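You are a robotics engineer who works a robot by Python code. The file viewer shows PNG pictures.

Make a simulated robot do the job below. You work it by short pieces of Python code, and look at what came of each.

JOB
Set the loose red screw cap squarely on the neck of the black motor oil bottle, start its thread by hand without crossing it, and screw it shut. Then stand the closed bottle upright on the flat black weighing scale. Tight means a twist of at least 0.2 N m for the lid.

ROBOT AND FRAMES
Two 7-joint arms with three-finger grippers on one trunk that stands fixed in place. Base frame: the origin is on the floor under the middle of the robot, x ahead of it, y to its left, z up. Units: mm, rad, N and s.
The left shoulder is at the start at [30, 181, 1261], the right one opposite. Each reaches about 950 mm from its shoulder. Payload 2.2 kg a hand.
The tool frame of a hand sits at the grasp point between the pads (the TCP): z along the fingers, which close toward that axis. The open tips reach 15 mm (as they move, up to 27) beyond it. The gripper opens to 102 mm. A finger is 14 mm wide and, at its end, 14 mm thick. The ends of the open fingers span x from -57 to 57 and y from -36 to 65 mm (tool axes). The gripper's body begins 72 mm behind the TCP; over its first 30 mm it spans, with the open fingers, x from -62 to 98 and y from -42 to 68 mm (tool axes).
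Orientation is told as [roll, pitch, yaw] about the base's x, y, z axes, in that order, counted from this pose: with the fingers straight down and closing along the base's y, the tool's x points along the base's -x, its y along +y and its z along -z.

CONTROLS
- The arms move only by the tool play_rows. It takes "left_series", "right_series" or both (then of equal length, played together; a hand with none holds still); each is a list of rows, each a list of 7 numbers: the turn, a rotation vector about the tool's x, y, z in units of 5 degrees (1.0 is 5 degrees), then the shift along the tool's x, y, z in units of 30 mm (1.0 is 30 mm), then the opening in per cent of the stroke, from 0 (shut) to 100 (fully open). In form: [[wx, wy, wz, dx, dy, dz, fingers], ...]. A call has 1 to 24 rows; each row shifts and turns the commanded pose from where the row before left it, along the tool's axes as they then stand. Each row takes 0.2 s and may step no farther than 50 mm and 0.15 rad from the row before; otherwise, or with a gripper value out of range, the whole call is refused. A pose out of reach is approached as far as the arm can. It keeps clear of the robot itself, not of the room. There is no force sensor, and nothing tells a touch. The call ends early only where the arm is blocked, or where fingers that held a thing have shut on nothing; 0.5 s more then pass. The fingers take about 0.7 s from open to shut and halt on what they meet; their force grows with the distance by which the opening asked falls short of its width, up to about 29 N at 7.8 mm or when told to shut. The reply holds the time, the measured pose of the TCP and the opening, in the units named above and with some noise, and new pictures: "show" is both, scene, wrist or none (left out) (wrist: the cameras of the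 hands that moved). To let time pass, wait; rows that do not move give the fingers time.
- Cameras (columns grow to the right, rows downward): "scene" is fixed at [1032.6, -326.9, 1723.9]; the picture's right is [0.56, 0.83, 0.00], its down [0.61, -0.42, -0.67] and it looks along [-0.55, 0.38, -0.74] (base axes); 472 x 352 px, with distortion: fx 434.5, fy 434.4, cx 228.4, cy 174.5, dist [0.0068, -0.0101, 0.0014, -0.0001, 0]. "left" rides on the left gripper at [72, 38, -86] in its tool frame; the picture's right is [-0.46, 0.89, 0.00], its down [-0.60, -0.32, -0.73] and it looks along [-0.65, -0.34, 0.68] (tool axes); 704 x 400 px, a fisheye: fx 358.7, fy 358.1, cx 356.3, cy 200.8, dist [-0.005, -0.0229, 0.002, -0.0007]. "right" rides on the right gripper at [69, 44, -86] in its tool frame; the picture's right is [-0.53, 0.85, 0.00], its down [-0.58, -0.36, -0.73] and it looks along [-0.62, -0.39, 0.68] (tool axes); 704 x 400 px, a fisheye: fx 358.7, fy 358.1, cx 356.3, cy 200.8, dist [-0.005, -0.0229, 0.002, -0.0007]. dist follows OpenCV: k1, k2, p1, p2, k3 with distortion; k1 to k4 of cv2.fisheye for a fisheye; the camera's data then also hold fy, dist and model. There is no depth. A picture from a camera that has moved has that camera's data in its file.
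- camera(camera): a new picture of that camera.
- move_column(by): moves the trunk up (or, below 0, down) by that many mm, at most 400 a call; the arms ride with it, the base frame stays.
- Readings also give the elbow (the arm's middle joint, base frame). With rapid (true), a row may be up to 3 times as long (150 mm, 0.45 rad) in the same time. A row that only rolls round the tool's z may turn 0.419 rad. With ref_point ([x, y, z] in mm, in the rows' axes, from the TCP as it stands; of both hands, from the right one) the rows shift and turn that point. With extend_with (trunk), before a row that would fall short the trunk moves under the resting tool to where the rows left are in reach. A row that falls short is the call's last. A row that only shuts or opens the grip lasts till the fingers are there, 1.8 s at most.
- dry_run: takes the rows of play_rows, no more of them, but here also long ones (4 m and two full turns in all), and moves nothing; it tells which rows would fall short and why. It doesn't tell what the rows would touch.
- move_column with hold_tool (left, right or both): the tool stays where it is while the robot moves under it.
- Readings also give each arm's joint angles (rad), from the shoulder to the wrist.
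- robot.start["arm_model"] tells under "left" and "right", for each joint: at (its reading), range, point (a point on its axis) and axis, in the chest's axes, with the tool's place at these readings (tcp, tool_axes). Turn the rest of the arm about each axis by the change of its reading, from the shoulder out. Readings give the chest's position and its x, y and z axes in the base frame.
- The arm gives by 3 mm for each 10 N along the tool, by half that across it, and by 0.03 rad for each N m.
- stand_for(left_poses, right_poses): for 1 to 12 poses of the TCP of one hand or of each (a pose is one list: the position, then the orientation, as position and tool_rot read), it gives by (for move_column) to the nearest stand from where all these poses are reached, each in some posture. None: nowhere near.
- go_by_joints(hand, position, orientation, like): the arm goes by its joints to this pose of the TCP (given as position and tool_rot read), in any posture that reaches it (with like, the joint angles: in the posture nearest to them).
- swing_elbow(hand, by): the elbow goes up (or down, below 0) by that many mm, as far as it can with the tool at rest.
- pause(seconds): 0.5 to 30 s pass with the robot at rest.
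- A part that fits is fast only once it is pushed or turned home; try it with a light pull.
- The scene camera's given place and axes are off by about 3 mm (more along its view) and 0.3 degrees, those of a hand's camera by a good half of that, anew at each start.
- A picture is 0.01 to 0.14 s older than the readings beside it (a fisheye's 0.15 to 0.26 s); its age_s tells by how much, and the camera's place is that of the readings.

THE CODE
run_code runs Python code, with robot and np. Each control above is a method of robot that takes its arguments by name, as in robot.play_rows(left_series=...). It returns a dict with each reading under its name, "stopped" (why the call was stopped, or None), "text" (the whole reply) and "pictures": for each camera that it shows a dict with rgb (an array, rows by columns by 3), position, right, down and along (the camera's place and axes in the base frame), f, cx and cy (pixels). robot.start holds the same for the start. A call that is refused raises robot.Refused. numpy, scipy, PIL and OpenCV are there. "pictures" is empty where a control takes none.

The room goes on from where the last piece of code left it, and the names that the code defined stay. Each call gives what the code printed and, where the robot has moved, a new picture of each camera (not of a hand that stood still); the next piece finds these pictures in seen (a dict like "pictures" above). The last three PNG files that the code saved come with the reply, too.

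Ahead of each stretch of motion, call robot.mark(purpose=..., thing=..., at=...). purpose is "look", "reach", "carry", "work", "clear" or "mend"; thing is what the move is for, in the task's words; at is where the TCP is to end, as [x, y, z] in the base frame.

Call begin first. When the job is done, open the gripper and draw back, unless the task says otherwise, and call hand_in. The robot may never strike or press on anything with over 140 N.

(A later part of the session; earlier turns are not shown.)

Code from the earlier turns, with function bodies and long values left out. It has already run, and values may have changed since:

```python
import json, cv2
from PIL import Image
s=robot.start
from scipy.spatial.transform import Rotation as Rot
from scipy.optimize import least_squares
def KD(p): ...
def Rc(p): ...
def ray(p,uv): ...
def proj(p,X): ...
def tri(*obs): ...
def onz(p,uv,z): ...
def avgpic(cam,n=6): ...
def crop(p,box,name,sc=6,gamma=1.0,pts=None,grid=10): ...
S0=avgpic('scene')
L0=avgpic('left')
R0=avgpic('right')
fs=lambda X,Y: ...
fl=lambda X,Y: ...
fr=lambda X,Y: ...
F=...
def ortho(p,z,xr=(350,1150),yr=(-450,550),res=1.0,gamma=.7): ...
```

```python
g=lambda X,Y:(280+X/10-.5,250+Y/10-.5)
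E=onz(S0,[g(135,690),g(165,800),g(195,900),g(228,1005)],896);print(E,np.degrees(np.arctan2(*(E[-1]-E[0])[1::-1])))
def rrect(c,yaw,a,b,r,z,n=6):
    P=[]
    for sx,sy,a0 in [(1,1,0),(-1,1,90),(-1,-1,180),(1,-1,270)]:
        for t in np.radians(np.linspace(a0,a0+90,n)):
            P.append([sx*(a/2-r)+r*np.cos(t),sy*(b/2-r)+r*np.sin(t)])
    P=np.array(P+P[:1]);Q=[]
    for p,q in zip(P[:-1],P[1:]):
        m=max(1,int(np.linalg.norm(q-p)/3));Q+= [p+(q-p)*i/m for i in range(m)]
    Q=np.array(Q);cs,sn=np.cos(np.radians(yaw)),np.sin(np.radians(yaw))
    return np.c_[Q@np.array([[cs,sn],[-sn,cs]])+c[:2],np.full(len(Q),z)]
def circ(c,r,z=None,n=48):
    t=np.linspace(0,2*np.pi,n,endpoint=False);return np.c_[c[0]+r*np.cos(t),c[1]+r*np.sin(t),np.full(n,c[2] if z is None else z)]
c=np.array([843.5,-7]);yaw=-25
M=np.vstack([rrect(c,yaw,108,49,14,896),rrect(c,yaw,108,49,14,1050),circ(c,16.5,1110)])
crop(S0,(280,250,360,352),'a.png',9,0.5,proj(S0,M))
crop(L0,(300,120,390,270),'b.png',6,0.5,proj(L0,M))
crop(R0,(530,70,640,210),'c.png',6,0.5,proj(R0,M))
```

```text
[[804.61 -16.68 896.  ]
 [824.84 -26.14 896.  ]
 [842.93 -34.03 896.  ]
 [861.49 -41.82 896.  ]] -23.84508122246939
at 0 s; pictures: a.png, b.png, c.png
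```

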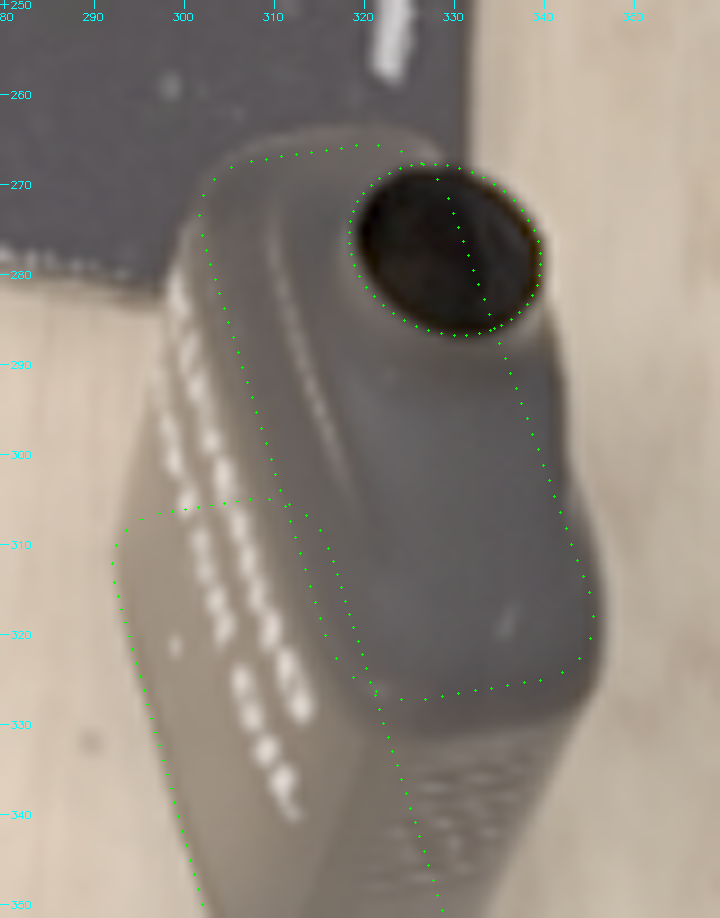

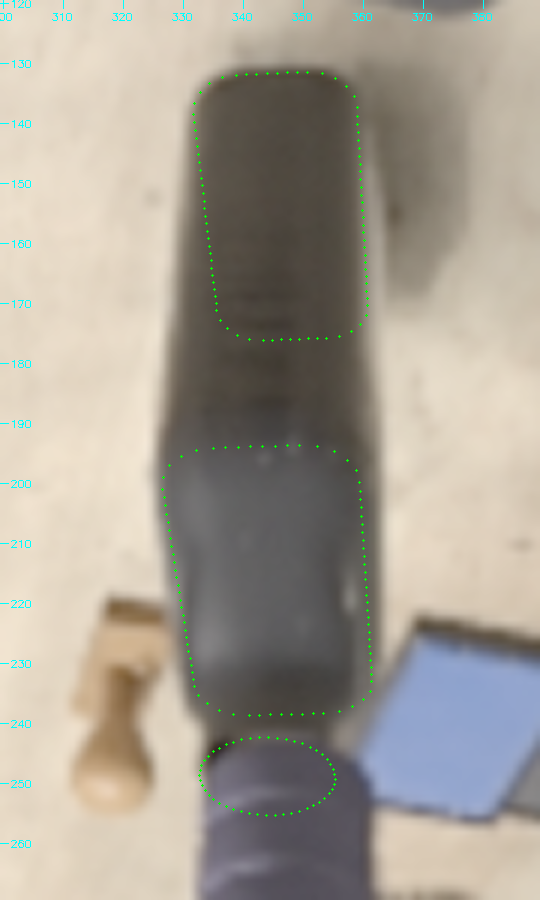

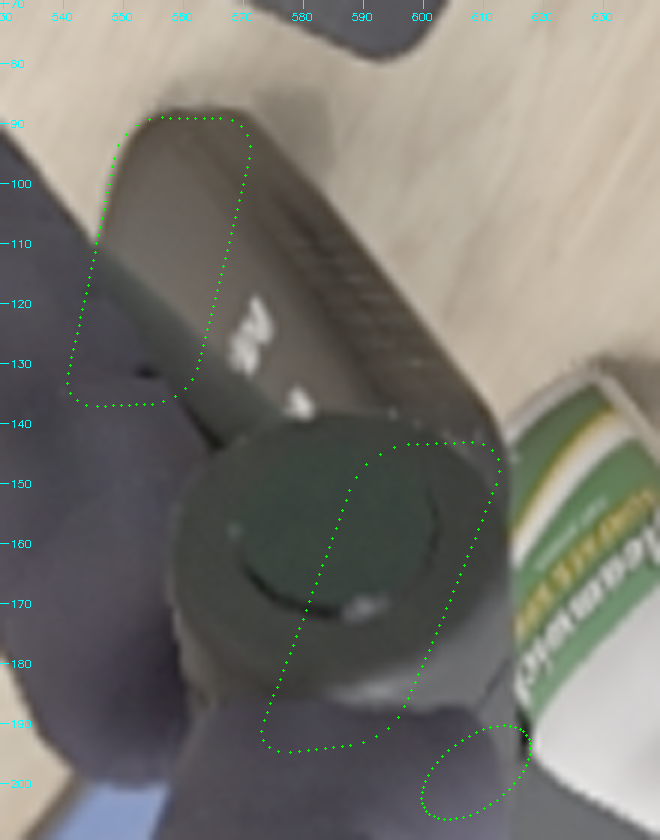

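```python
from scipy.spatial.transform import Slerp
from scipy.interpolate import CubicSpline
RZ=np.diag([-1.,1,-1])
def Rof(rpy): return Rot.from_euler('xyz',rpy).as_matrix()@RZ
def rpyof(R): return Rot.from_matrix(R@RZ.T).as_euler('xyz')
def Rdown(yawdeg): return Rof([0,0,np.radians(yawdeg)])
def Rside(h,pitch=10):
    h=np.radians(h);p=np.radians(pitch)
    z=np.array([np.cos(h)*np.cos(p),np.sin(h)*np.cos(p),-np.sin(p)]);n=np.array([-np.sin(h),np.cos(h),0]);v=np.cross(z,n)
    return np.c_[n,v,z]@Rot.from_euler('z',-30,degrees=True).as_matrix()
def sidepos(c,h,z,lat=11,back=6):
    h=np.radians(h);return np.array([c[0]-lat*np.sin(h)-back*np.cos(h),c[1]+lat*np.cos(h)-back*np.sin(h),z])
def torows(p0,R0_,poses):
    rows=[];p,R=np.array(p0,float),R0_
    for q,Q,o in poses:
        w=Rot.from_matrix(R.T@Q).as_rotvec();d=R.T@(np.array(q)-p)
        rows.append([float(x) for x in list(np.degrees(w)/5)+list(d/30)+[o]]);p,R=np.array(q,float),Q
    return rows
def pose(r,h): return np.array(r[h+'_position']),Rof(r[h+'_tool_rot'])
def P6(p,R): return [float(x) for x in list(p)+list(rpyof(R))]
AM=robot.start['arm_model']
def fk(h,q,chest=np.array([2.6,-.5,1258.6]),CA=np.eye(3)):
    m=AM[h];R=np.eye(3);t=np.zeros(3);pts=[]
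    for i in range(7):
        a=np.array(m['axis'][i]);a=a/np.linalg.norm(a);pt=np.array(m['point'][i]);pts.append(R@pt+t)
        Ri=Rot.from_rotvec(a*(q[i]-m['at'][i])).as_matrix();t=t+R@(pt-Ri@pt);R=R@Ri
    return CA.T@(R@np.array(m['tcp'])+t)+chest,CA.T@R@np.array(m['tool_axes']).T,np.array(pts)@CA+chest
def ik(h,p,R,q0,dz=0):
    rg=np.array(AM[h]['range']);ch=np.array([2.6,-.5,1258.6+dz])
    def f(q):
        a,B,_=fk(h,q,ch);return np.r_[a-p,300*Rot.from_matrix(B@R.T).as_rotvec(),1.0*(q-q0)]
    r=least_squares(f,np.clip(q0,rg[:,0]+1e-3,rg[:,1]-1e-3),bounds=(rg[:,0],rg[:,1]));return r.x,np.linalg.norm(r.fun[:6])
BC=np.array([843.5,-6.5]);BH=-24
W=np.array([630,-135.])
Lp=[(sidepos(BC,BH,1015,8,120),Rside(BH)),(sidepos(BC,BH,993),Rside(BH)),(sidepos(W,-35,993),Rside(-35)),(sidepos([675,70],-24,1012),Rside(-24))]
Rp=[(np.array([638,-128,925.]),Rdown(165)),(np.array([630,-135,1200.]),Rdown(165)),(np.array([630,-135,1120.]),Rdown(165))]
print(robot.stand_for(left_poses=[P6(*a) for a in Lp])['text'],robot.stand_for(right_poses=[P6(*a) for a in Rp])['text'])
for dz in (0,-100,-150,-200):
    print(dz)
    q=np.array(s['left_joint angles'])
    for p,R in Lp: q,e=ik('left',p,R,q,dz);print(' L',q,round(e,1),fk('left',q,np.array([2.6,-.5,1258.6+dz]))[2][[3,5]].round().tolist())
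    q=np.array(s['right_joint angles']);q[6]=-2.5
    for p,R in Rp: q,e=ik('right',p,R,q,dz);print(' R',q,round(e,1))
print(robot.dry_run(left_series=torows(*pose(s,'left'),[(p,R,100) for p,R in Lp]))['text'])
print(robot.dry_run(right_series=torows(*pose(s,'right'),[(p,R,100) for p,R in Rp]))['text'])
cc=np.array([638.3,-127.9]);M=np.vstack([circ(cc,19,914.5,24),circ(cc,19,895,24)])
crop(S0,(185,265,220,300),'a.png',16,0.8,proj(S0,M))
crop(L0,(208,85,245,122),'b.png',16,0.8,proj(L0,M))
crop(R0,(440,30,480,70),'c.png',16,0.8,proj(R0,M))
```

```text
by: -200.0 by: 0.0
0
 L [ 0.07  0.82  0.75  1.14 -0.51 -0.87 -1.17] 0.0 [[352.0, 232.0, 1338.0], [532.0, 141.0, 1055.0]]
 L [ 0.    1.25  0.45  0.76 -0.56 -0.64 -1.02] 0.0 [[388.0, 181.0, 1260.0], [637.0, 97.0, 1033.0]]
 L [-0.2   0.88  0.81  1.26 -0.36 -1.03 -1.28] 0.0 [[348.0, 140.0, 1338.0], [447.0, 7.0, 1033.0]]
 L [ 0.15  0.7   0.78  1.38 -0.55 -1.02 -1.23] 0.0 [[336.0, 266.0, 1360.0], [468.0, 174.0, 1052.0]]
 R [-0.02  1.04  0.23  1.15 -0.5   0.8  -2.49] 0.0
 R [-0.17  0.7   0.08  1.22 -0.37  1.23 -2.57] 0.0
 R [-0.12  0.74  0.15  1.26 -0.4   1.07 -2.55] 0.0
-100
 L [-0.    0.58  0.74  1.28 -0.47 -0.77 -1.14] 0.0 [[323.0, 237.0, 1316.0], [532.0, 141.0, 1055.0]]
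 L [-0.06  0.99  0.5   0.91 -0.51 -0.57 -1.02] 0.0 [[375.0, 190.0, 1242.0], [637.0, 97.0, 1033.0]]
 L [-0.28  0.62  0.81  1.42 -0.29 -0.93 -1.26] 0.0 [[317.0, 151.0, 1321.0], [447.0, 7.0, 1033.0]]
 L [ 0.07  0.45  0.76  1.53 -0.5  -0.9  -1.18] 0.0 [[298.0, 267.0, 1340.0], [468.0, 174.0, 1052.0]]
 R [-0.08  0.87  0.21  1.22 -0.44  0.93 -2.52] 0.0
 R [-0.22  0.7  -0.01  1.06 -0.34  1.47 -2.61] 0.0
 R [-0.18  0.69  0.08  1.18 -0.36  1.27 -2.58] 0.0
-150
 L [-0.04  0.49  0.72  1.34 -0.45 -0.7  -1.12] 0.0 [[305.0, 239.0, 1299.0], [532.0, 141.0, 1055.0]]
 L [-0.08  0.9   0.49  0.96 -0.5  -0.52 -1.01] 0.0 [[365.0, 193.0, 1227.0], [637.0, 97.0, 1033.0]]
 L [-0.32  0.51  0.79  1.48 -0.26 -0.85 -1.25] 0.0 [[297.0, 159.0, 1307.0], [447.0, 7.0, 1033.0]]
 L [ 0.03  0.35  0.73  1.59 -0.49 -0.83 -1.15] 0.0 [[275.0, 268.0, 1325.0], [468.0, 174.0, 1052.0]]
 R [-0.11  0.81  0.18  1.23 -0.42  1.01 -2.53] 0.0
 R [-0.25  0.74 -0.06  0.94 -0.34  1.61 -2.63] 0.0
 R [-0.2   0.68  0.04  1.11 -0.35  1.39 -2.6 ] 0.0
-200
 L [-0.07  0.41  0.68  1.38 -0.45 -0.62 -1.09] 0.0 [[285.0, 241.0, 1279.0], [532.0, 141.0, 1055.0]]
 L [-0.11  0.82  0.47  1.   -0.51 -0.46 -0.99] 0.0 [[353.0, 196.0, 1208.0], [637.0, 97.0, 1033.0]]
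 L [-0.35  0.42  0.75  1.53 -0.24 -0.77 -1.24] 0.0 [[275.0, 167.0, 1289.0], [447.0, 7.0, 1033.0]]
 L [-0.01  0.26  0.68  1.63 -0.48 -0.74 -1.12] 0.0 [[250.0, 269.0, 1306.0], [468.0, 174.0, 1052.0]]
 R [-0.13  0.77  0.15  1.22 -0.39  1.1  -2.55] 0.0
 R [-0.27  0.83 -0.13  0.74 -0.34  1.79 -2.67] 0.0
 R [-0.23  0.7  -0.    1.   -0.34  1.53 -2.62] 0.0
left hand would fall short: row 1, 2, 3, 4 (row 1: joint 3, 5 at its end (1 is at the shoulder); short by 93.0 mm and 0.471 rad; another posture of the arm reaches the last pose; with extend_with the robot looks for a place from which the rows are in reach)
every row is in reach
at 0 s; pictures: scene, a.png, b.png, c.png
```

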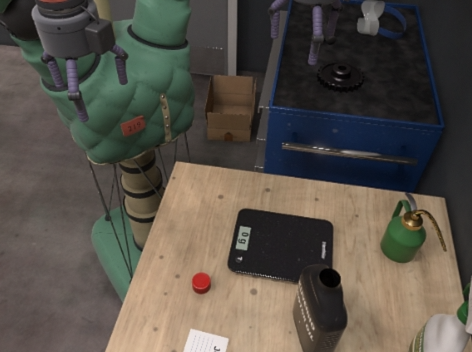

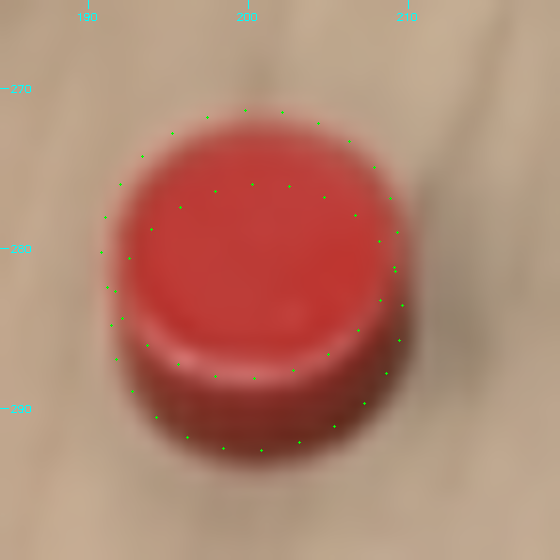

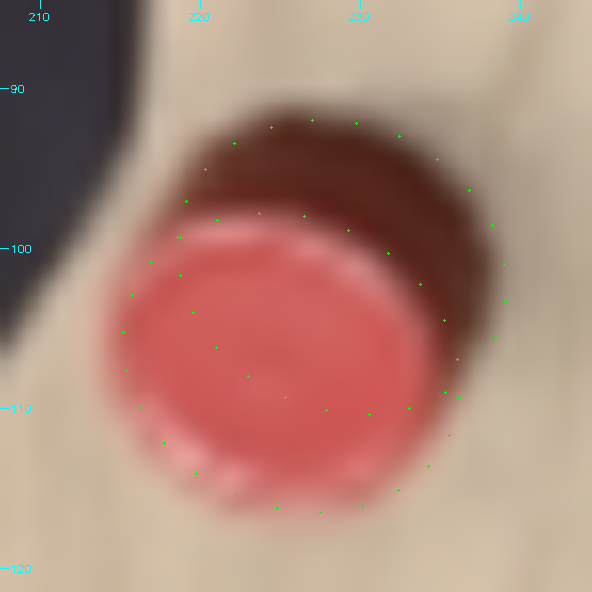

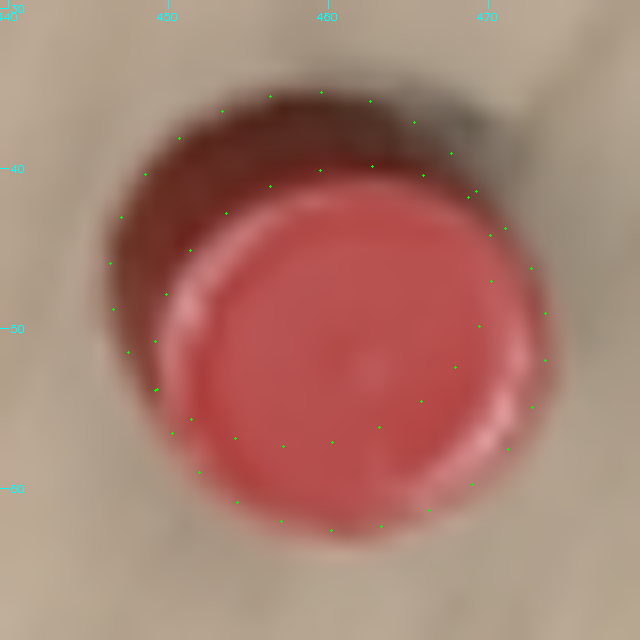

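```python
for a in Lp: print(robot.stand_for(left_poses=[P6(*a)])['text'])
for pit in (15,20,25):
    print(pit,[robot.stand_for(left_poses=[P6(a[0],Rside(h,pit))])['text'] for a,h in zip(Lp,[BH,BH,-35,-24])])
q0=np.array(s['left_joint angles']);q1,_=ik('left',*Lp[0],q0,0)
pl,Rl=pose(s,'left');off=pl-fk('left',q0)[0]
path=[]
for t in np.linspace(0,1,21)[1:]:
    p,R,_=fk('left',q0+(q1-q0)*t);path.append((p+off*(1-t),R,100))
print(np.array([a[0] for a in path]))
r=robot.dry_run(left_series=torows(pl,Rl,path+[(p,R,100) for p,R in Lp[1:]]));print(r)
```

```text
by: 0.0
by: -200.0
by: 0.0
by: 0.0
15 ['by: 0.0', 'by: -200.0', 'by: 0.0', 'by: 0.0']
20 ['by: 0.0', 'by: -200.0', 'by: 0.0', 'by: 0.0']
25 ['by: 0.0', 'by: -100.0', 'by: 0.0', 'by: 0.0']
[[ 572.26  161.73 1305.37]
 [ 597.05  155.09 1282.99]
 [ 620.48  148.44 1261.12]
 [ 642.42  141.77 1239.83]
 [ 662.79  135.06 1219.16]
 [ 681.48  128.3  1199.18]
 [ 698.41  121.49 1179.93]
 [ 713.5   114.66 1161.47]
 [ 726.69  107.83 1143.84]
 [ 737.92  101.04 1127.1 ]
 [ 747.15   94.34 1111.28]
 [ 754.33   87.8  1096.43]
 [ 759.43   81.46 1082.58]
 [ 762.46   75.41 1069.75]
 [ 763.39   69.72 1057.97]
 [ 762.23   64.48 1047.26]
 [ 759.     59.77 1037.61]
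 [ 753.72   55.67 1029.03]
 [ 746.42   52.26 1021.5 ]
 [ 737.13   49.62 1015.  ]]
{'stopped': None, 'text': 'every row is in reach', 'every row is in reach': '', 'pictures': {}}
at 0 s; pictures: scene
```

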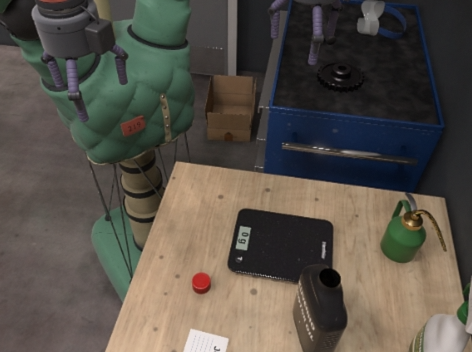

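```python
CMD={h:pose(s,h) for h in ('left','right')}
LOG=[]
def ease(n,k=3):
    v=np.array([min(1,(i+1)/(k+1),(n-i)/(k+1)) for i in range(n)]);return np.cumsum(v)/v.sum()
def line(a,b,n,o0,o1=None,k=3):
    o1=o0 if o1 is None else o1
    w=Rot.from_matrix(a[1].T@b[1]).as_rotvec()
    return [(a[0]+(np.array(b[0])-a[0])*t,a[1]@Rot.from_rotvec(w*t).as_matrix(),float(o0+(o1-o0)*t)) for t in ease(n,k)]
def brief(r,hs=('left','right')):
    print('t',r['t'],'stopped',r['stopped'],'chest',r['chest position'])
    for h in hs:
        p,R=pose(r,h);print(h,p,np.degrees(r[h+'_tool_rot']),'open',r[h+'_opening'],'| meas-cmd',p-CMD[h][0],np.degrees(Rot.from_matrix(R@CMD[h][1].T).as_rotvec()),'q',r[h+'_joint angles'])
def play(dry=False,**paths):
    kw={h+'_series':torows(*CMD[h],P) for h,P in paths.items()}
    if dry: return robot.dry_run(**kw)['text']
    r=robot.play_rows(**kw)
    for h,P in paths.items(): CMD[h]=(np.array(P[-1][0],float),P[-1][1])
    LOG.append(r);brief(r);return r
tgt=(np.array([638.3,-127.9,1000.]),Rdown(176))
P=line(CMD['right'],tgt,24,100,60,k=2)
d=play(dry=True,right=P);print(d)
if 'every row' in d:
    robot.mark(purpose='reach',thing='red screw cap',at=[638,-128,925])
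    r=play(right=P)
    R1=avgpic('right');S1=avgpic('scene')
    M=np.vstack([circ(cc,19.2,915,36),circ(cc,19.2,895,36)])
    crop(R1,(200,0,510,220),'a.png',4,0.8,proj(R1,M))
    crop(S1,(110,130,290,310),'b.png',5,0.7)
```

```text
every row is in reach
t 6.2 stopped None chest [5.2, 0.7, 1259.3]
left [ 546.7  168.8 1328.3] [0.06 0.11 0.  ] open 99.9 | meas-cmd [0.5 0.4 0.1] [0. 0. 0.] q [-0.22, 0.375, 0.044, 1.412, -0.347, 1.398, 0.295]
right [ 637.  -126.   999.7] [ -0.06  -0.17 176.07] open 60.1 | meas-cmd [-1.3  1.9 -0.3] [0.07 0.17 0.07] q [-0.068, 0.906, 0.185, 1.253, -0.461, 0.876, -2.693]
at 6 s; pictures: scene, right, a.png, b.png
```

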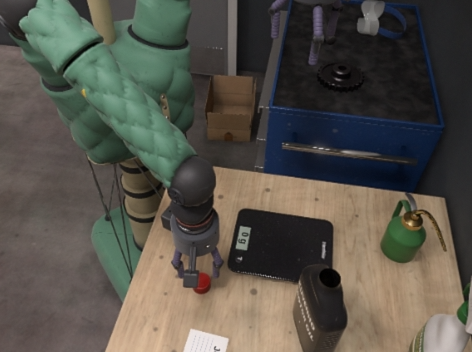

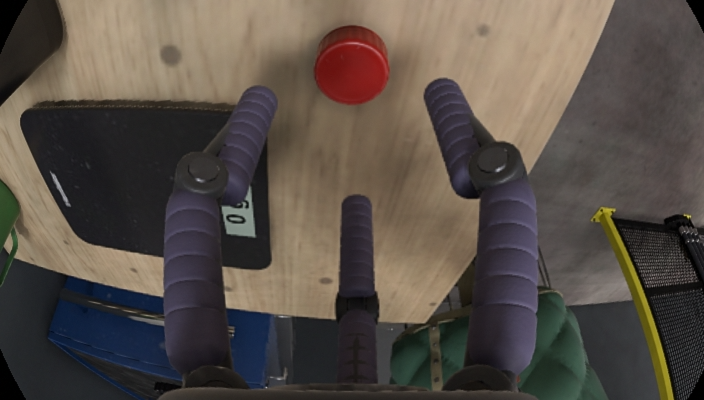

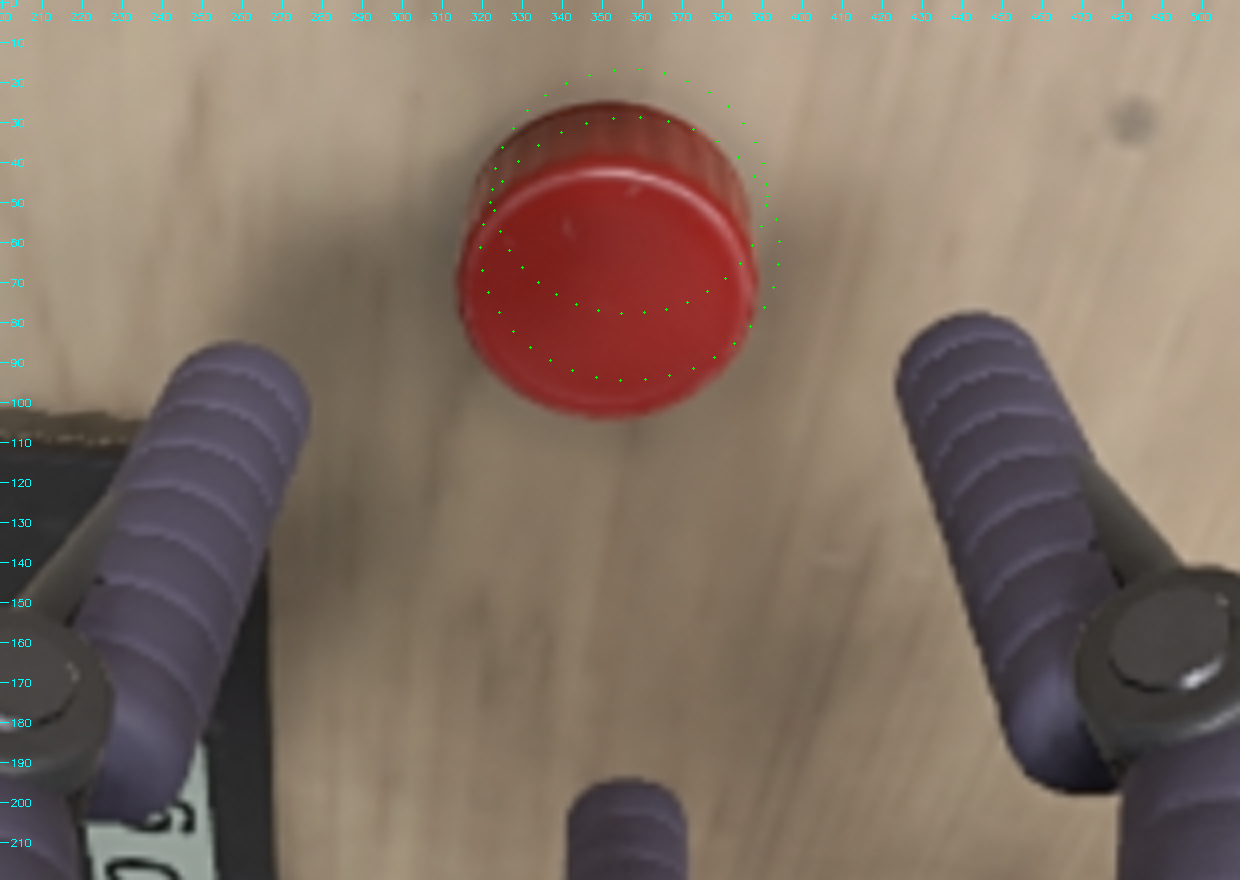

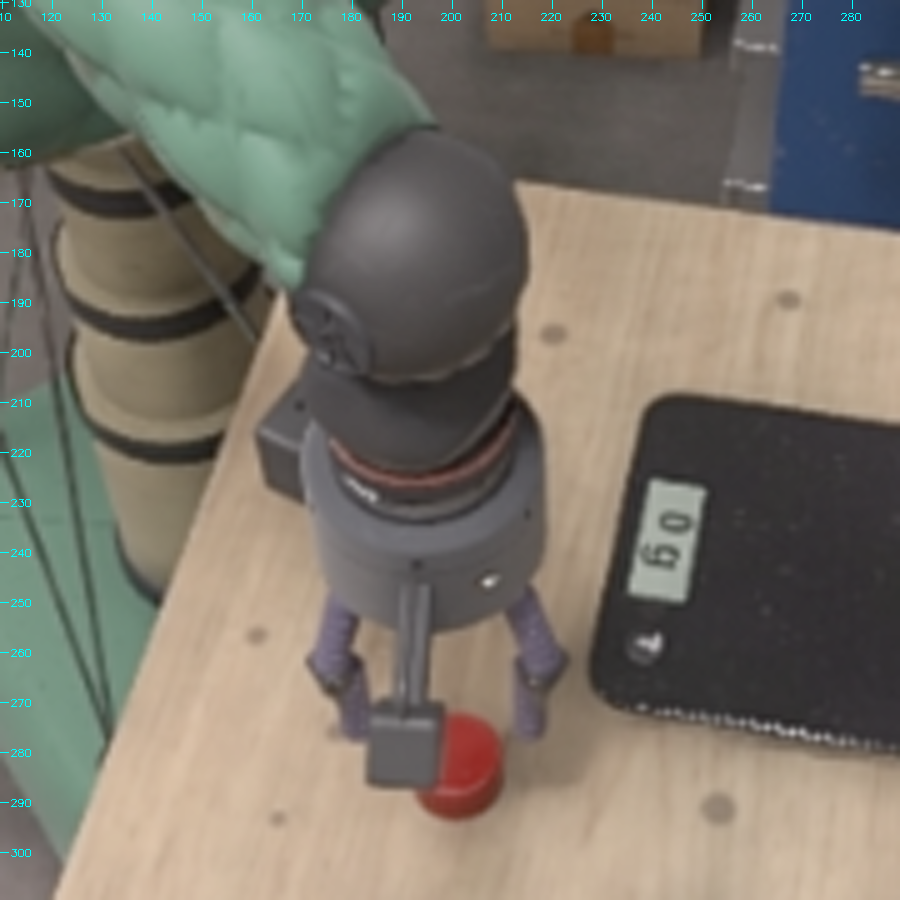

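```python
rr=robot.camera(camera='right');print(rr['text'])
def mount(pic,pR):
    p,R=pR;return R.T@(pic['position']-p),Rc(pic)@R
print(mount(R1,pose(r,'right')));print(mount(R0,pose(s,'right')));print(mount(L0,pose(s,'left')))
def fingers(o,z0,z1,n=8):
    rr_=o*1.02/2+7;P=[]
    for a in np.radians([90,210,330]):
        for z in np.linspace(z0,z1,3): P.append(circ([rr_*np.cos(a),rr_*np.sin(a)],7,z,24))
    return np.vstack(P)
def tool2(pR,P): return np.array(P)@pR[1].T+pR[0]
crop(R1,(180,60,540,330),'a.png',4,0.7,proj(R1,tool2(pose(r,'right'),fingers(60.1,-15,25))))
crop(R0,(90,50,630,370),'b.png',3,0.6,proj(R0,tool2(pose(s,'right'),fingers(99.7,-25,15))))
crop(S1,(165,240,235,300),'c.png',14,0.7,proj(S1,tool2(pose(r,'right'),fingers(60.1,-15,25))))
```

```text
taken
(array([ 68.92,  43.88, -85.85]), array([[-0.53,  0.85, -0.  ],
       [-0.58, -0.36, -0.73],
       [-0.62, -0.39,  0.68]]))
(array([ 68.83,  44.15, -84.48]), array([[-0.53,  0.85, -0.  ],
       [-0.58, -0.36, -0.73],
       [-0.62, -0.39,  0.68]]))
(array([ 73.77,  40.39, -85.41]), array([[-0.47,  0.89,  0.  ],
       [-0.6 , -0.32, -0.73],
       [-0.65, -0.34,  0.68]]))
at 6 s; pictures: a.png, b.png, c.png
```

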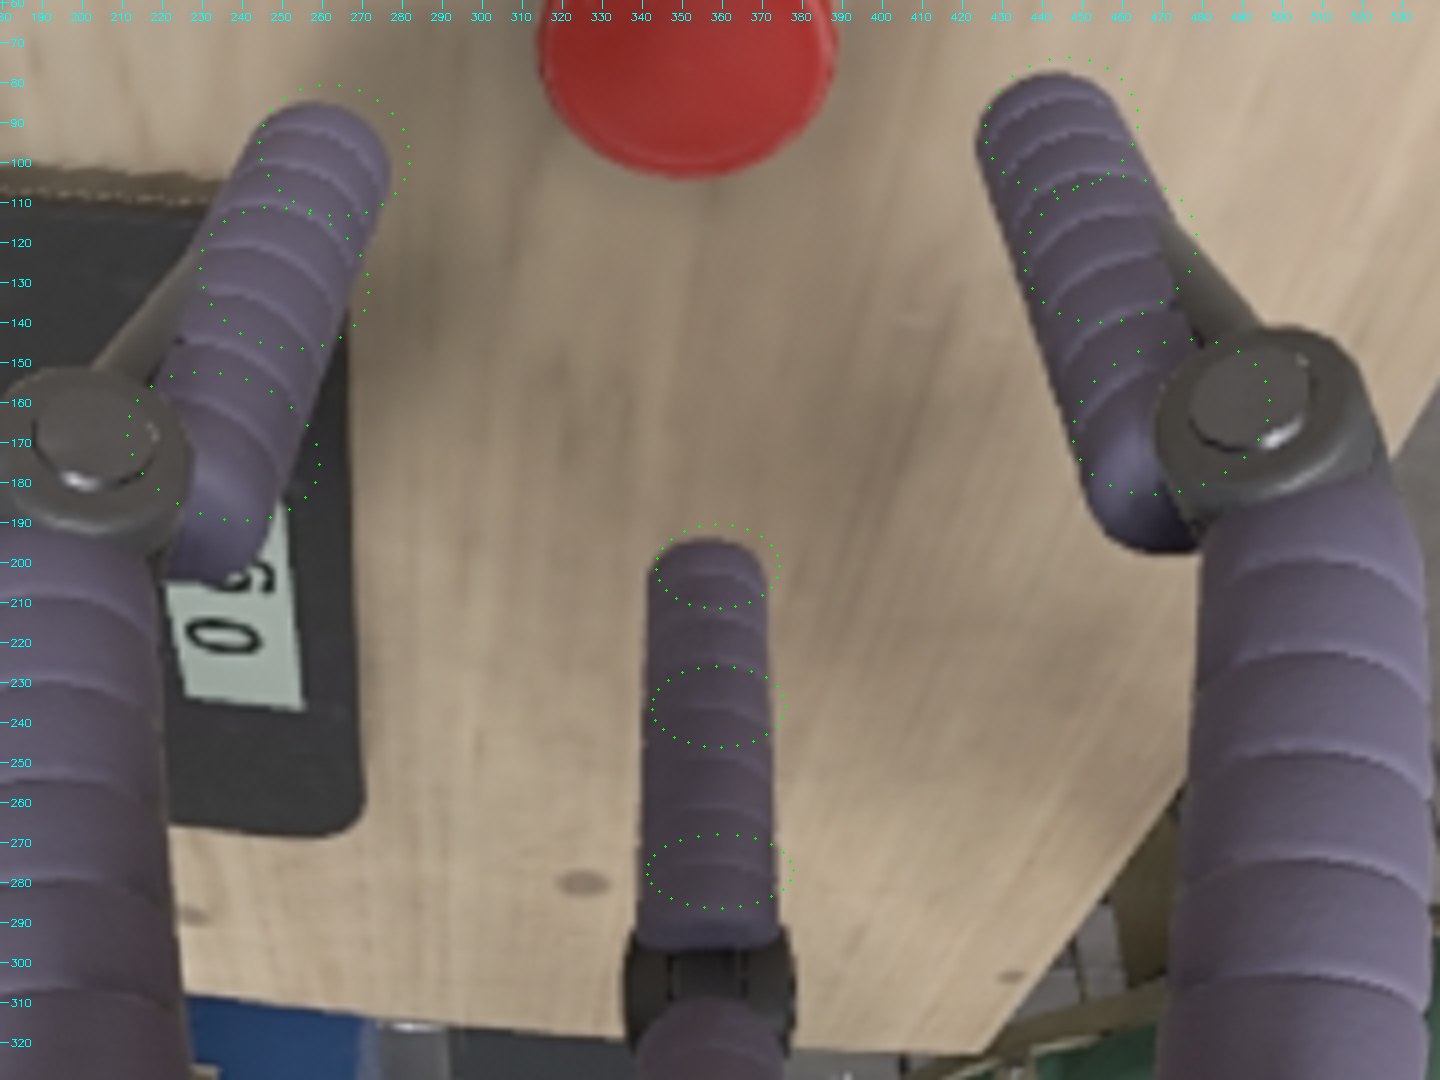

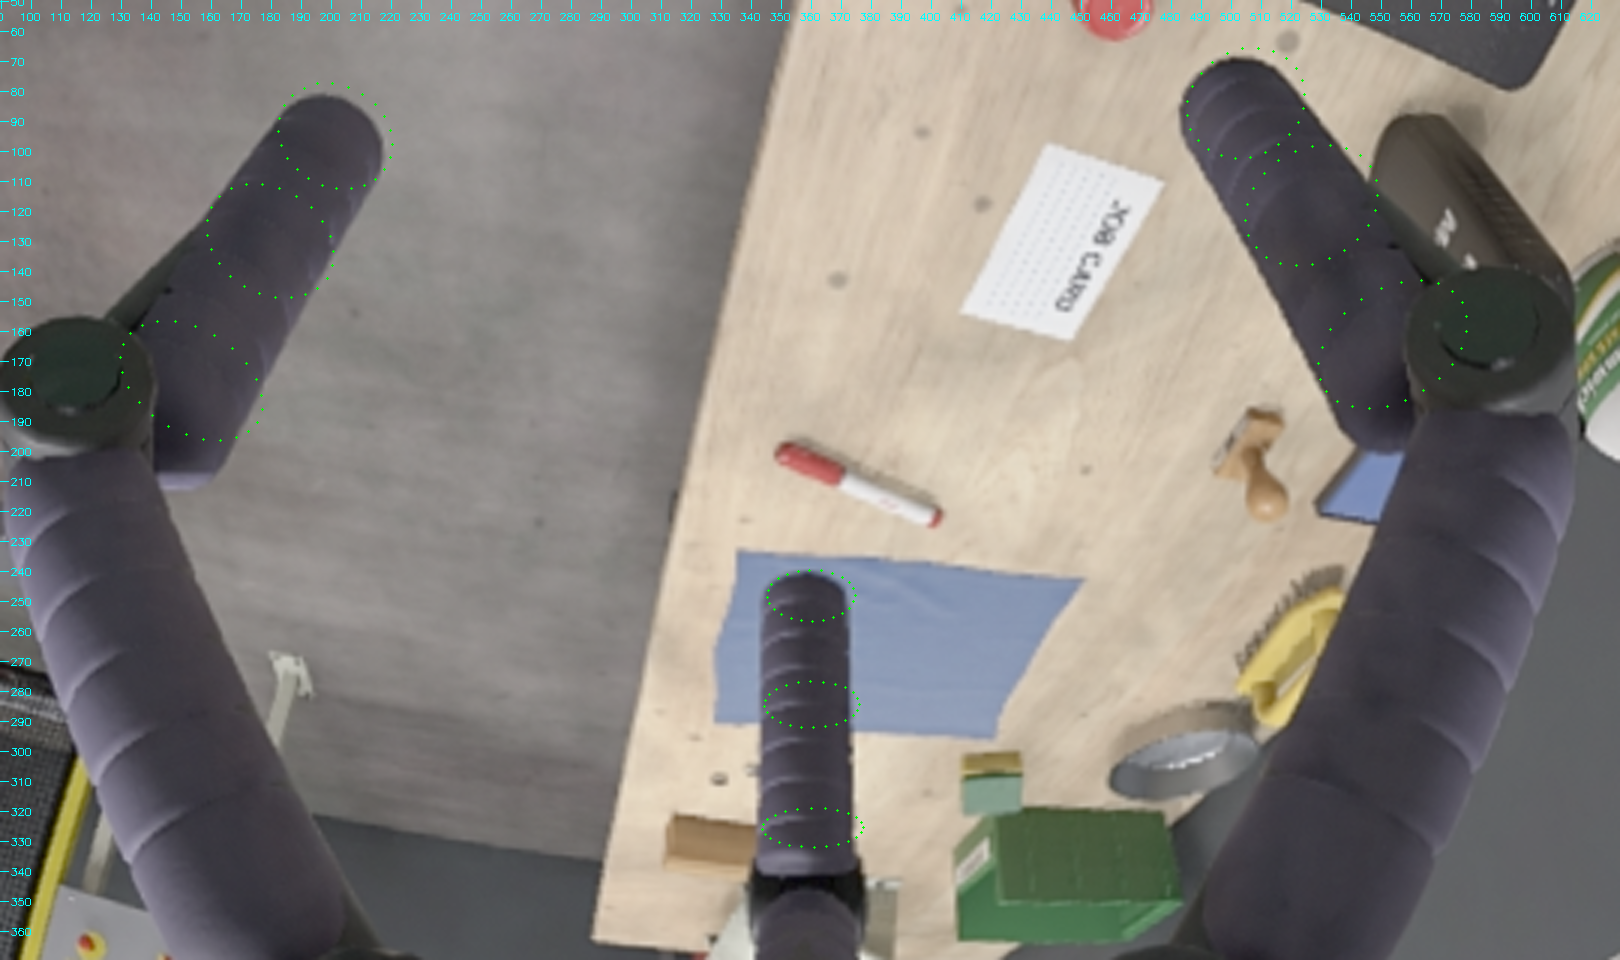

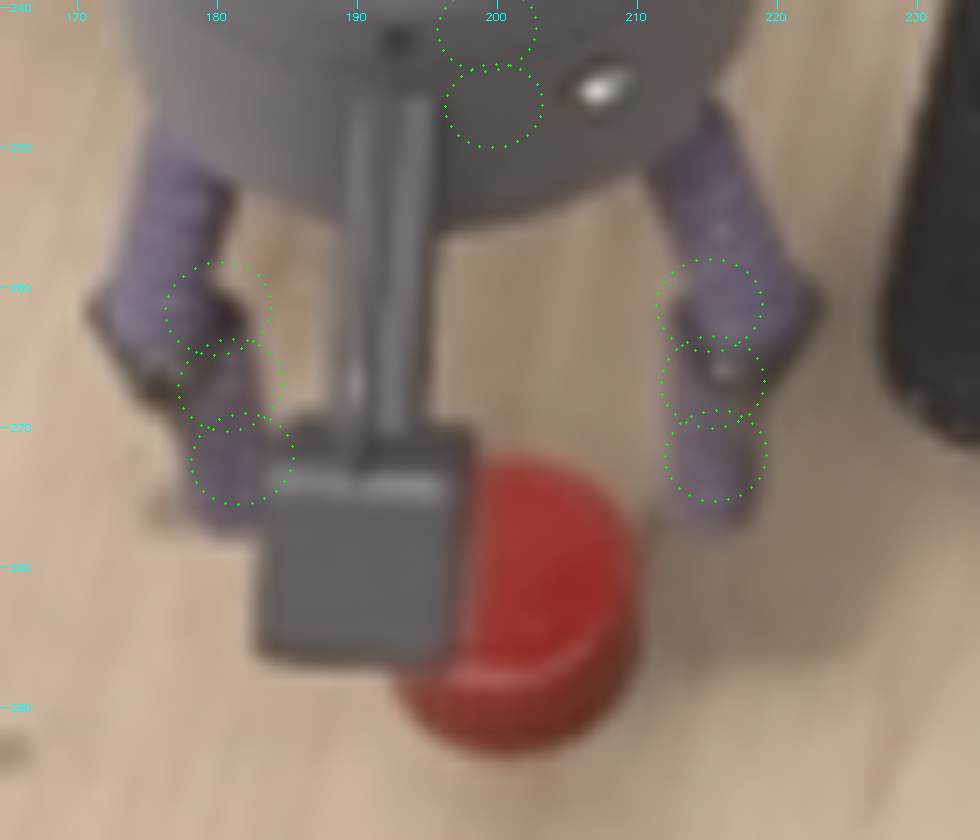

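```python
def blob(p,uv,rad):
    g=p['rgb'].astype(float).mean(2);u,v=uv
    for _ in range(4):
        x0,x1,y0,y1=int(u-2*rad),int(u+2*rad)+2,int(v-2*rad),int(v+2*rad)+2
        x0=max(x0,0);y0=max(y0,0)
        Y,X=np.mgrid[y0:y1,x0:x1];G=g[y0:y1,x0:x1];d=np.hypot(X-u,Y-v)
        ring=(d>1.4*rad)&(d<2*rad);A=np.c_[X[ring],Y[ring],np.ones(ring.sum())];k=np.linalg.lstsq(A,G[ring],rcond=None)[0]
        w=(k[0]*X+k[1]*Y+k[2]-G)*(d<1.4*rad);w=np.clip(w-0.35*w.max(),0,0.4*w.max())
        u,v=(w*X).sum()/w.sum(),(w*Y).sum()/w.sum()
    return np.array([u,v])
kn=[blob(S0,a,b) for a,b in [((253,291),4),((177,276),3),((220,196),3),((267,189),3),((173.5,177.5),2),((161,256.5),3),((165,293),2),((155,329),3),((316,199),2.5)]]
KN=onz(S0,kn,895);print(KN)
for nm,p in [('R1',R1),('R0',R0),('L0',L0)]: print(nm,proj(p,KN).round(1).tolist())
crop(R1,(0,0,704,400),'a.png',2,0.7,proj(R1,KN),grid=20)
```

```text
[[ 713.53  -46.59  895.  ]
 [ 593.82 -158.71  895.  ]
 [ 465.14   36.76  895.  ]
 [ 512.72  145.36  895.  ]
 [ 346.06  -27.63  895.  ]
 [ 533.33 -164.74  895.  ]
 [ 614.55 -198.94  895.  ]
 [ 668.98 -250.81  895.  ]
 [ 603.74  225.54  895.  ]]
R1 [[172.2, 43.6], [442.6, 77.9], [326.8, 274.5], [227.4, 283.1], [434.6, 298.4], [489.2, 139.3], [485.6, 19.0], [517.7, -99.6], [133.3, 264.6]]
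R0 [[519.2, 64.6], [428.0, 31.5], [506.6, -93.0], [577.6, -81.2], [422.8, -148.0], [404.8, -0.0], [410.8, 53.9], [398.1, 94.5], [629.4, -39.5]]
L0 [[290.4, 112.2], [200.8, 91.3], [245.8, -33.0], [329.0, -45.7], [169.8, -63.9], [177.1, 68.1], [193.0, 109.9], [193.6, 141.6], [410.7, -16.3]]
at 6 s; pictures: a.png
```

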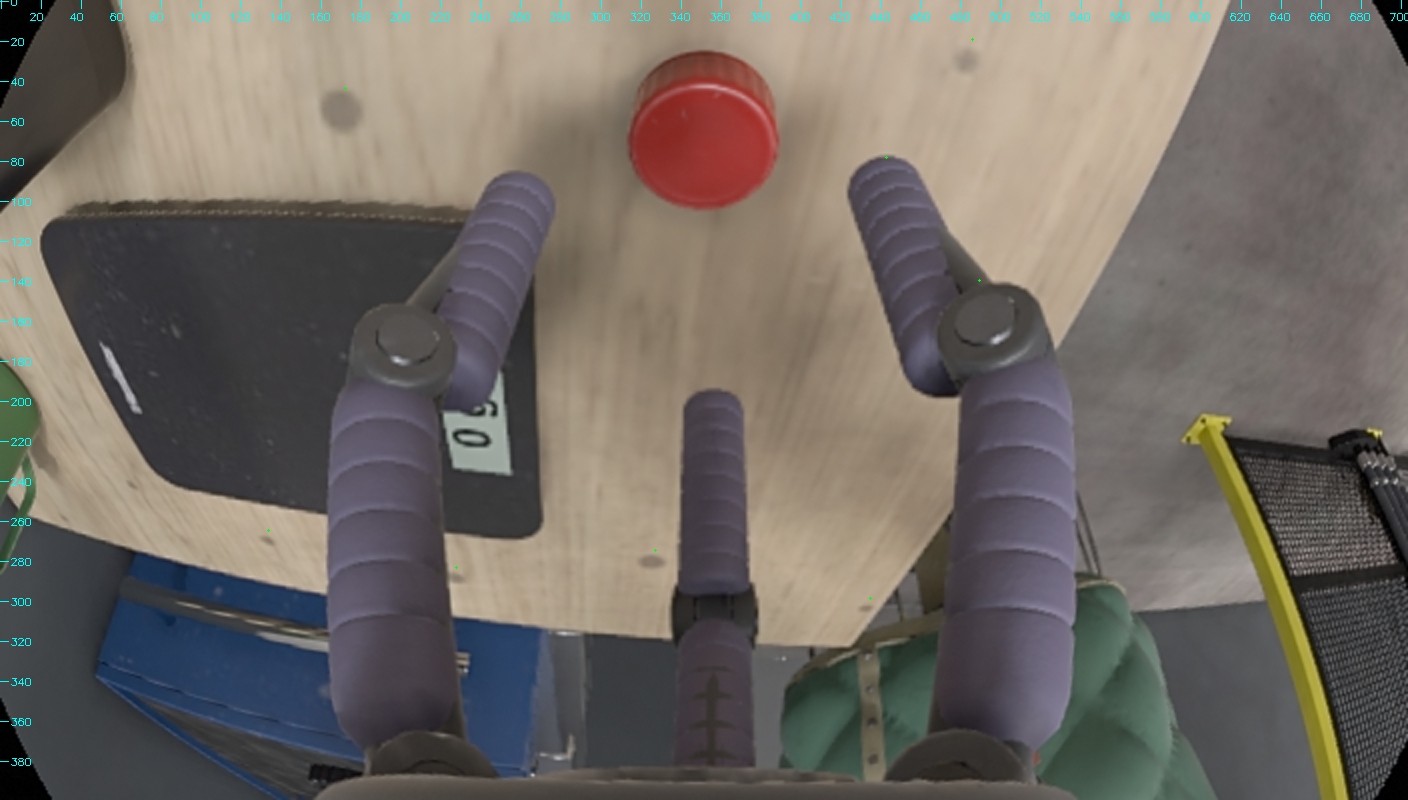

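```python
def adj(p,x):
    q=dict(p);M=Rc(p)@Rot.from_rotvec(np.radians(x[3:6])).as_matrix().T
    q['position']=p['position']+x[:3];q['right'],q['down'],q['along']=M;return q
cams={'S0':S0,'L0':L0,'R0':R0,'R1':R1}
obs=[('S0',i,kn[i]) for i in range(9)]
obs+=[('R1',i,blob(R1,a,b)) for i,a,b in [(0,(170,55),11),(2,(325,280),6),(4,(433,304),3),(6,(482,30),7),(8,(133.5,270),3)]]
obs+=[('R0',i,blob(R0,a,b)) for i,a,b in [(0,(519,63),3.5),(1,(427,30),4),(6,(410,52),3),(7,(397,93),3)]]
obs+=[('L0',i,blob(L0,a,b)) for i,a,b in [(0,(289,111),3.5),(5,(175.5,66.5),3)]]
PT=list(KN)
for k in ['card1','card2']:
    PT.append(tri((S0,F[k][0]),(L0,F[k][1]),(R0,F[k][2]))[0]);obs+=[(c_,len(PT)-1,np.array(F[k][j])) for j,c_ in enumerate(['S0','L0','R0'])]
PT=np.array(PT);names=list(cams)
def res(x):
    C={n:adj(cams[n],x[6*i:6*i+6]) for i,n in enumerate(names)};zt=x[24];Q=np.c_[x[25:].reshape(-1,2),np.full(len(PT),zt)]
    return np.r_[np.concatenate([(proj(C[n],Q[i])-uv)/.25 for n,i,uv in obs]),x[:24]/np.tile([3,3,3,.25,.25,.25],4)]
sol=least_squares(res,np.r_[np.zeros(24),895,PT[:,:2].ravel()])
print(sol.x[:24].reshape(4,6),sol.x[24],np.abs(sol.fun[:-24]).max()*.25)
C={n:adj(cams[n],sol.x[6*i:6*i+6]) for i,n in enumerate(names)};ZT=sol.x[24];PT=np.c_[sol.x[25:].reshape(-1,2),np.full(len(PT),ZT)];XS=sol.x[:6]
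def redmask(p):
    a=p['rgb'].astype(float);return (a[...,0]-a[...,1])/(a[...,0]+a[...,1]+10)
def capfit(p,box,z0,x0,thr=.24):
    m=cv2.resize(redmask(p)[box[1]:box[3],box[0]:box[2]],None,fx=4,fy=4,interpolation=cv2.INTER_CUBIC)>thr
    cs=max(cv2.findContours(m.astype(np.uint8),cv2.RETR_EXTERNAL,cv2.CHAIN_APPROX_NONE)[0],key=len)[::6,0]
    cs=(cs+.5)/4-.5+box[:2]
    def f(x):
        uv=proj(p,np.vstack([circ(x[:2],x[2],z0,90),circ(x[:2],x[2],z0+x[3]-1,90),circ(x[:2],x[2]-1,z0+x[3],90)]))
        from scipy.spatial import ConvexHull
        e=ConvexHull(uv).equations;return (cs@e[:,:2].T+e[:,2]).max(1)
    q=least_squares(f,x0,loss='soft_l1',f_scale=.5);return q.x,q.fun.std()
print('adj',capfit(C['R1'],(300,15,400,115),ZT,[636,-126,19,20]))
print('raw',capfit(R1,(300,15,400,115),ZT-sol.x[20],[636,-126,19,20]))
print(tri((C['S0'],F['captop'][0]),(C['L0'],F['captop'][1]),(C['R0'],F['captop'][2])))
print(tri((C['S0'],F['disp2'][0]),(C['L0'],F['disp2'][1]),(C['R0'],F['disp2'][2])))
```

```text
[[ 0.1   0.53  1.73  0.14  0.3  -0.08]
 [ 0.92 -0.85 -1.46  0.15  0.22  0.24]
 [ 0.23  1.81 -0.06  0.23  0.17 -0.02]
 [-1.25 -1.5  -0.21 -0.   -0.02 -0.08]] 897.7137503182912 0.48920568704852485
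adj (array([ 635.65, -124.7 ,   19.15,   21.98]), np.float64(0.5094020204941144))
raw (array([ 636.75, -123.27,   19.15,   21.98]), np.float64(0.5107939425364043))
(array([ 635.36, -123.89,  917.02]), [array([-0.1,  0.2]), array([-0. ,  0.3]), array([ 0.3, -0.5])])
(array([630.08,  -3.47, 916.13]), [array([-0.5,  0. ]), array([ 0.5, -0.2]), array([0.3, 0.2])])
at 6 s; pictures: none, as the robot has not moved
```

```python
P=line(CMD['right'],(np.array([637.8,-125.6,929.8]),Rdown(176)),7,60,54,k=3)
P+=[(P[-1][0],P[-1][1],0)]
r=play(right=P)
R2=avgpic('right');S2=avgpic('scene')
crop(R2,(230,70,480,300),'a.png',5,0.7)
crop(S2,(165,240,235,310),'b.png',12,0.7)
```

```text
t 9.3 stopped None chest [5.1, 0.8, 1259.3]
left [ 546.7  168.9 1328.3] [0.06 0.11 0.  ] open 99.9 | meas-cmd [0.5 0.5 0.1] [0. 0. 0.] q [-0.22, 0.375, 0.044, 1.412, -0.347, 1.398, 0.295]
right [ 636.  -125.1  929.7] [  0.    -0.23 176.07] open 35.8 | meas-cmd [-1.8  0.5 -0.1] [0.02 0.23 0.07] q [-0.031, 1.018, 0.216, 1.194, -0.504, 0.792, -2.67]
at 9 s; pictures: scene, right, a.png, b.png
```

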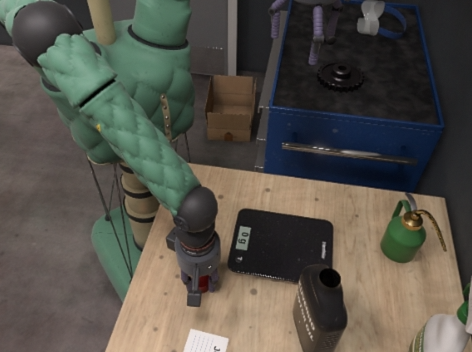

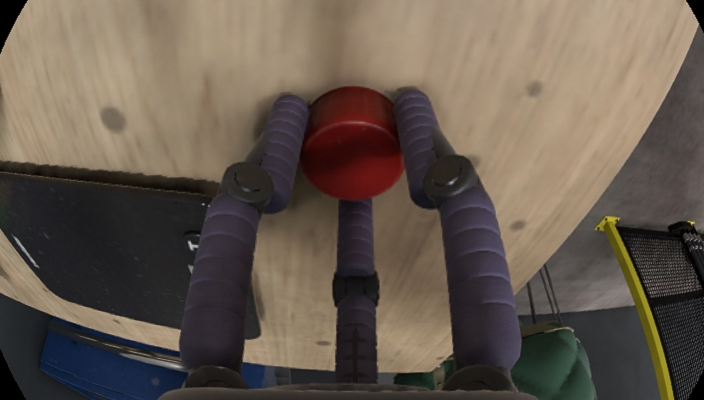

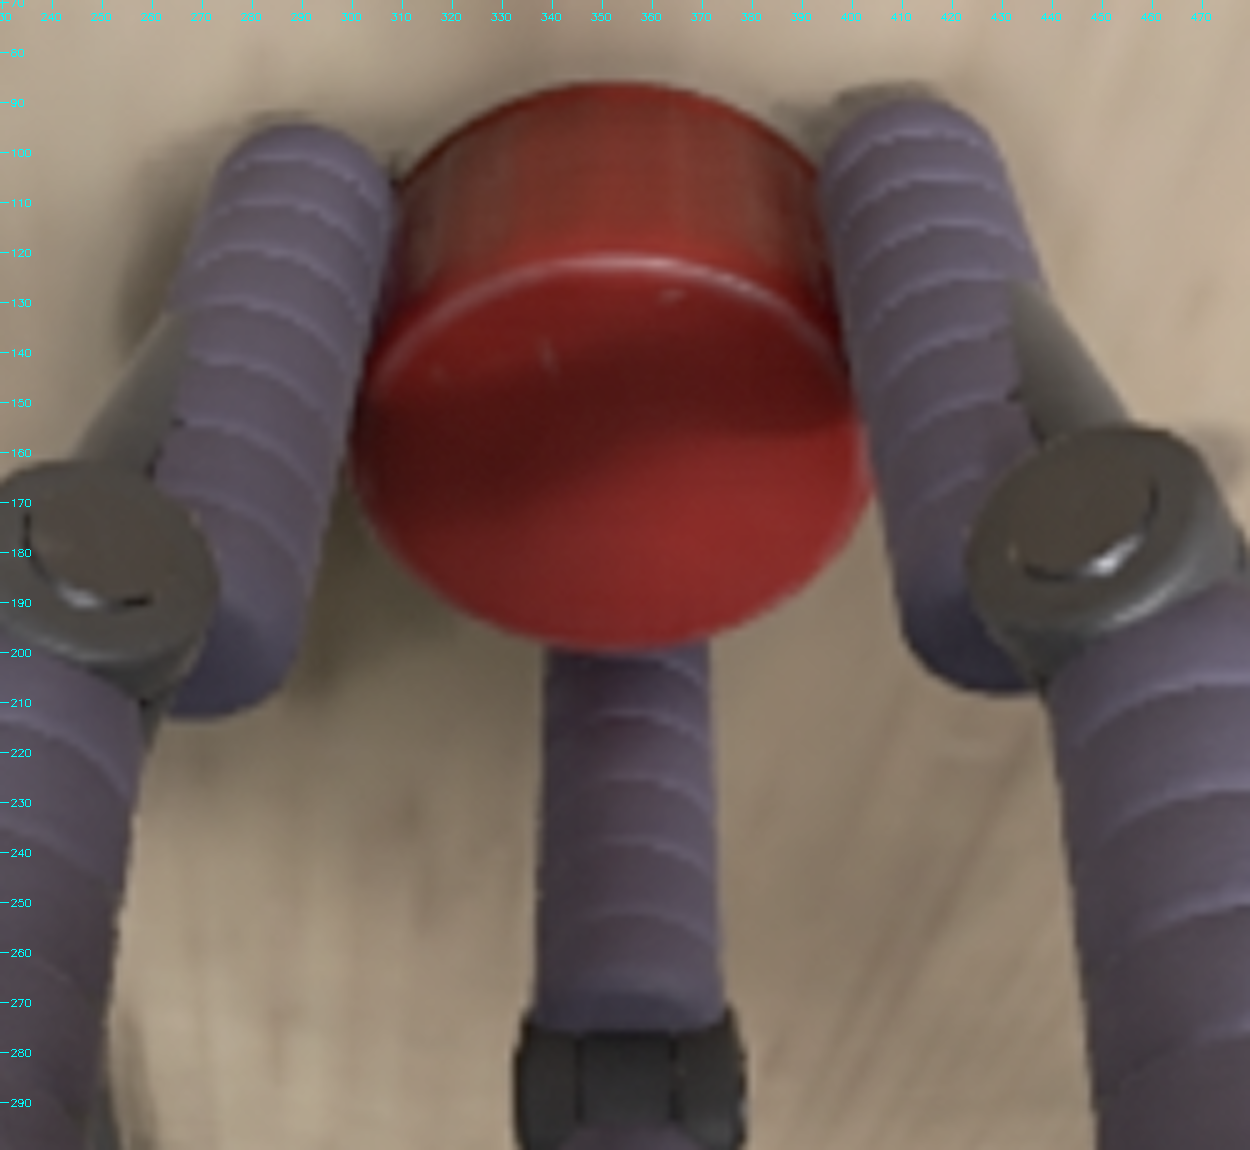

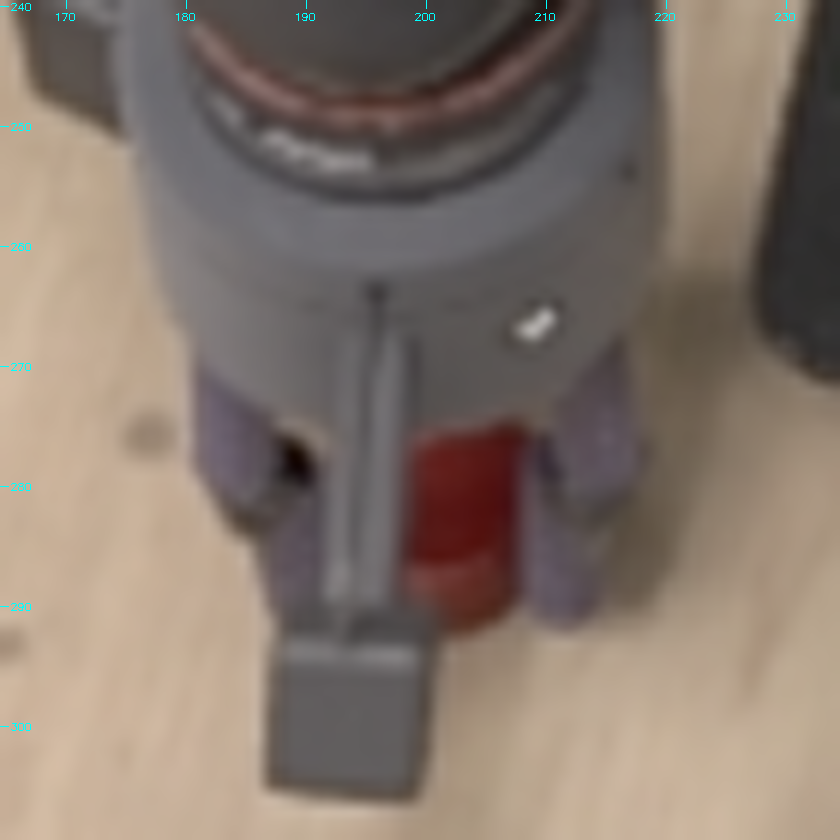

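```python
robot.mark(purpose='carry',thing='red screw cap',at=[636,-124,1235])
r=play(right=line(CMD['right'],(np.array([637.8,-125.,1235]),Rdown(176)),12,0,k=3))
R3=avgpic('right');S3=avgpic('scene')
print('cap shift in hand',np.abs(redmask(R3)[80:205,295:410]>.24).sum(),((redmask(R3)>.24)^(redmask(R2)>.24))[80:205,295:410].sum())
for z in (1108,1112,1116):
    X=onz(C['S0'],fs(960,527),z);print(X,proj(C['L0'],X))
c=np.array([840.8,-2.6]);yaw=-24
M=np.vstack([rrect(c,yaw,112,51,14,899),rrect(c,yaw,112,51,14,1050),circ(c,16.5,1112)])
crop(S0,(280,250,360,352),'a.png',8,0.5,proj(C['S0'],M))
crop(L0,(300,120,390,270),'b.png',6,0.5,proj(C['L0'],M))
crop(R1,(0,0,120,130),'c.png',6,0.5,proj(C['R1'],M))
```

```text
t 12.1 stopped None chest [4.9, 0.8, 1259.3]
left [ 546.6  168.9 1328.3] [0.06 0.11 0.  ] open 99.9 | meas-cmd [0.4 0.5 0.1] [0. 0. 0.] q [-0.22, 0.377, 0.044, 1.412, -0.347, 1.398, 0.295]
right [ 638.1 -124.5 1235.3] [  0.11  -0.34 176.18] open 35.8 | meas-cmd [0.3 0.5 0.3] [-0.09  0.35  0.18] q [-0.204, 0.716, 0.031, 1.161, -0.354, 1.325, -2.766]
cap shift in hand 9516 81
[ 840.11   -1.27 1108.  ] [345.14 247.61]
[ 841.36   -3.37 1112.  ] [344.23 250.68]
[ 842.6    -5.48 1116.  ] [343.32 253.75]
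at 12 s; pictures: scene, right, a.png, b.png, c.png
```

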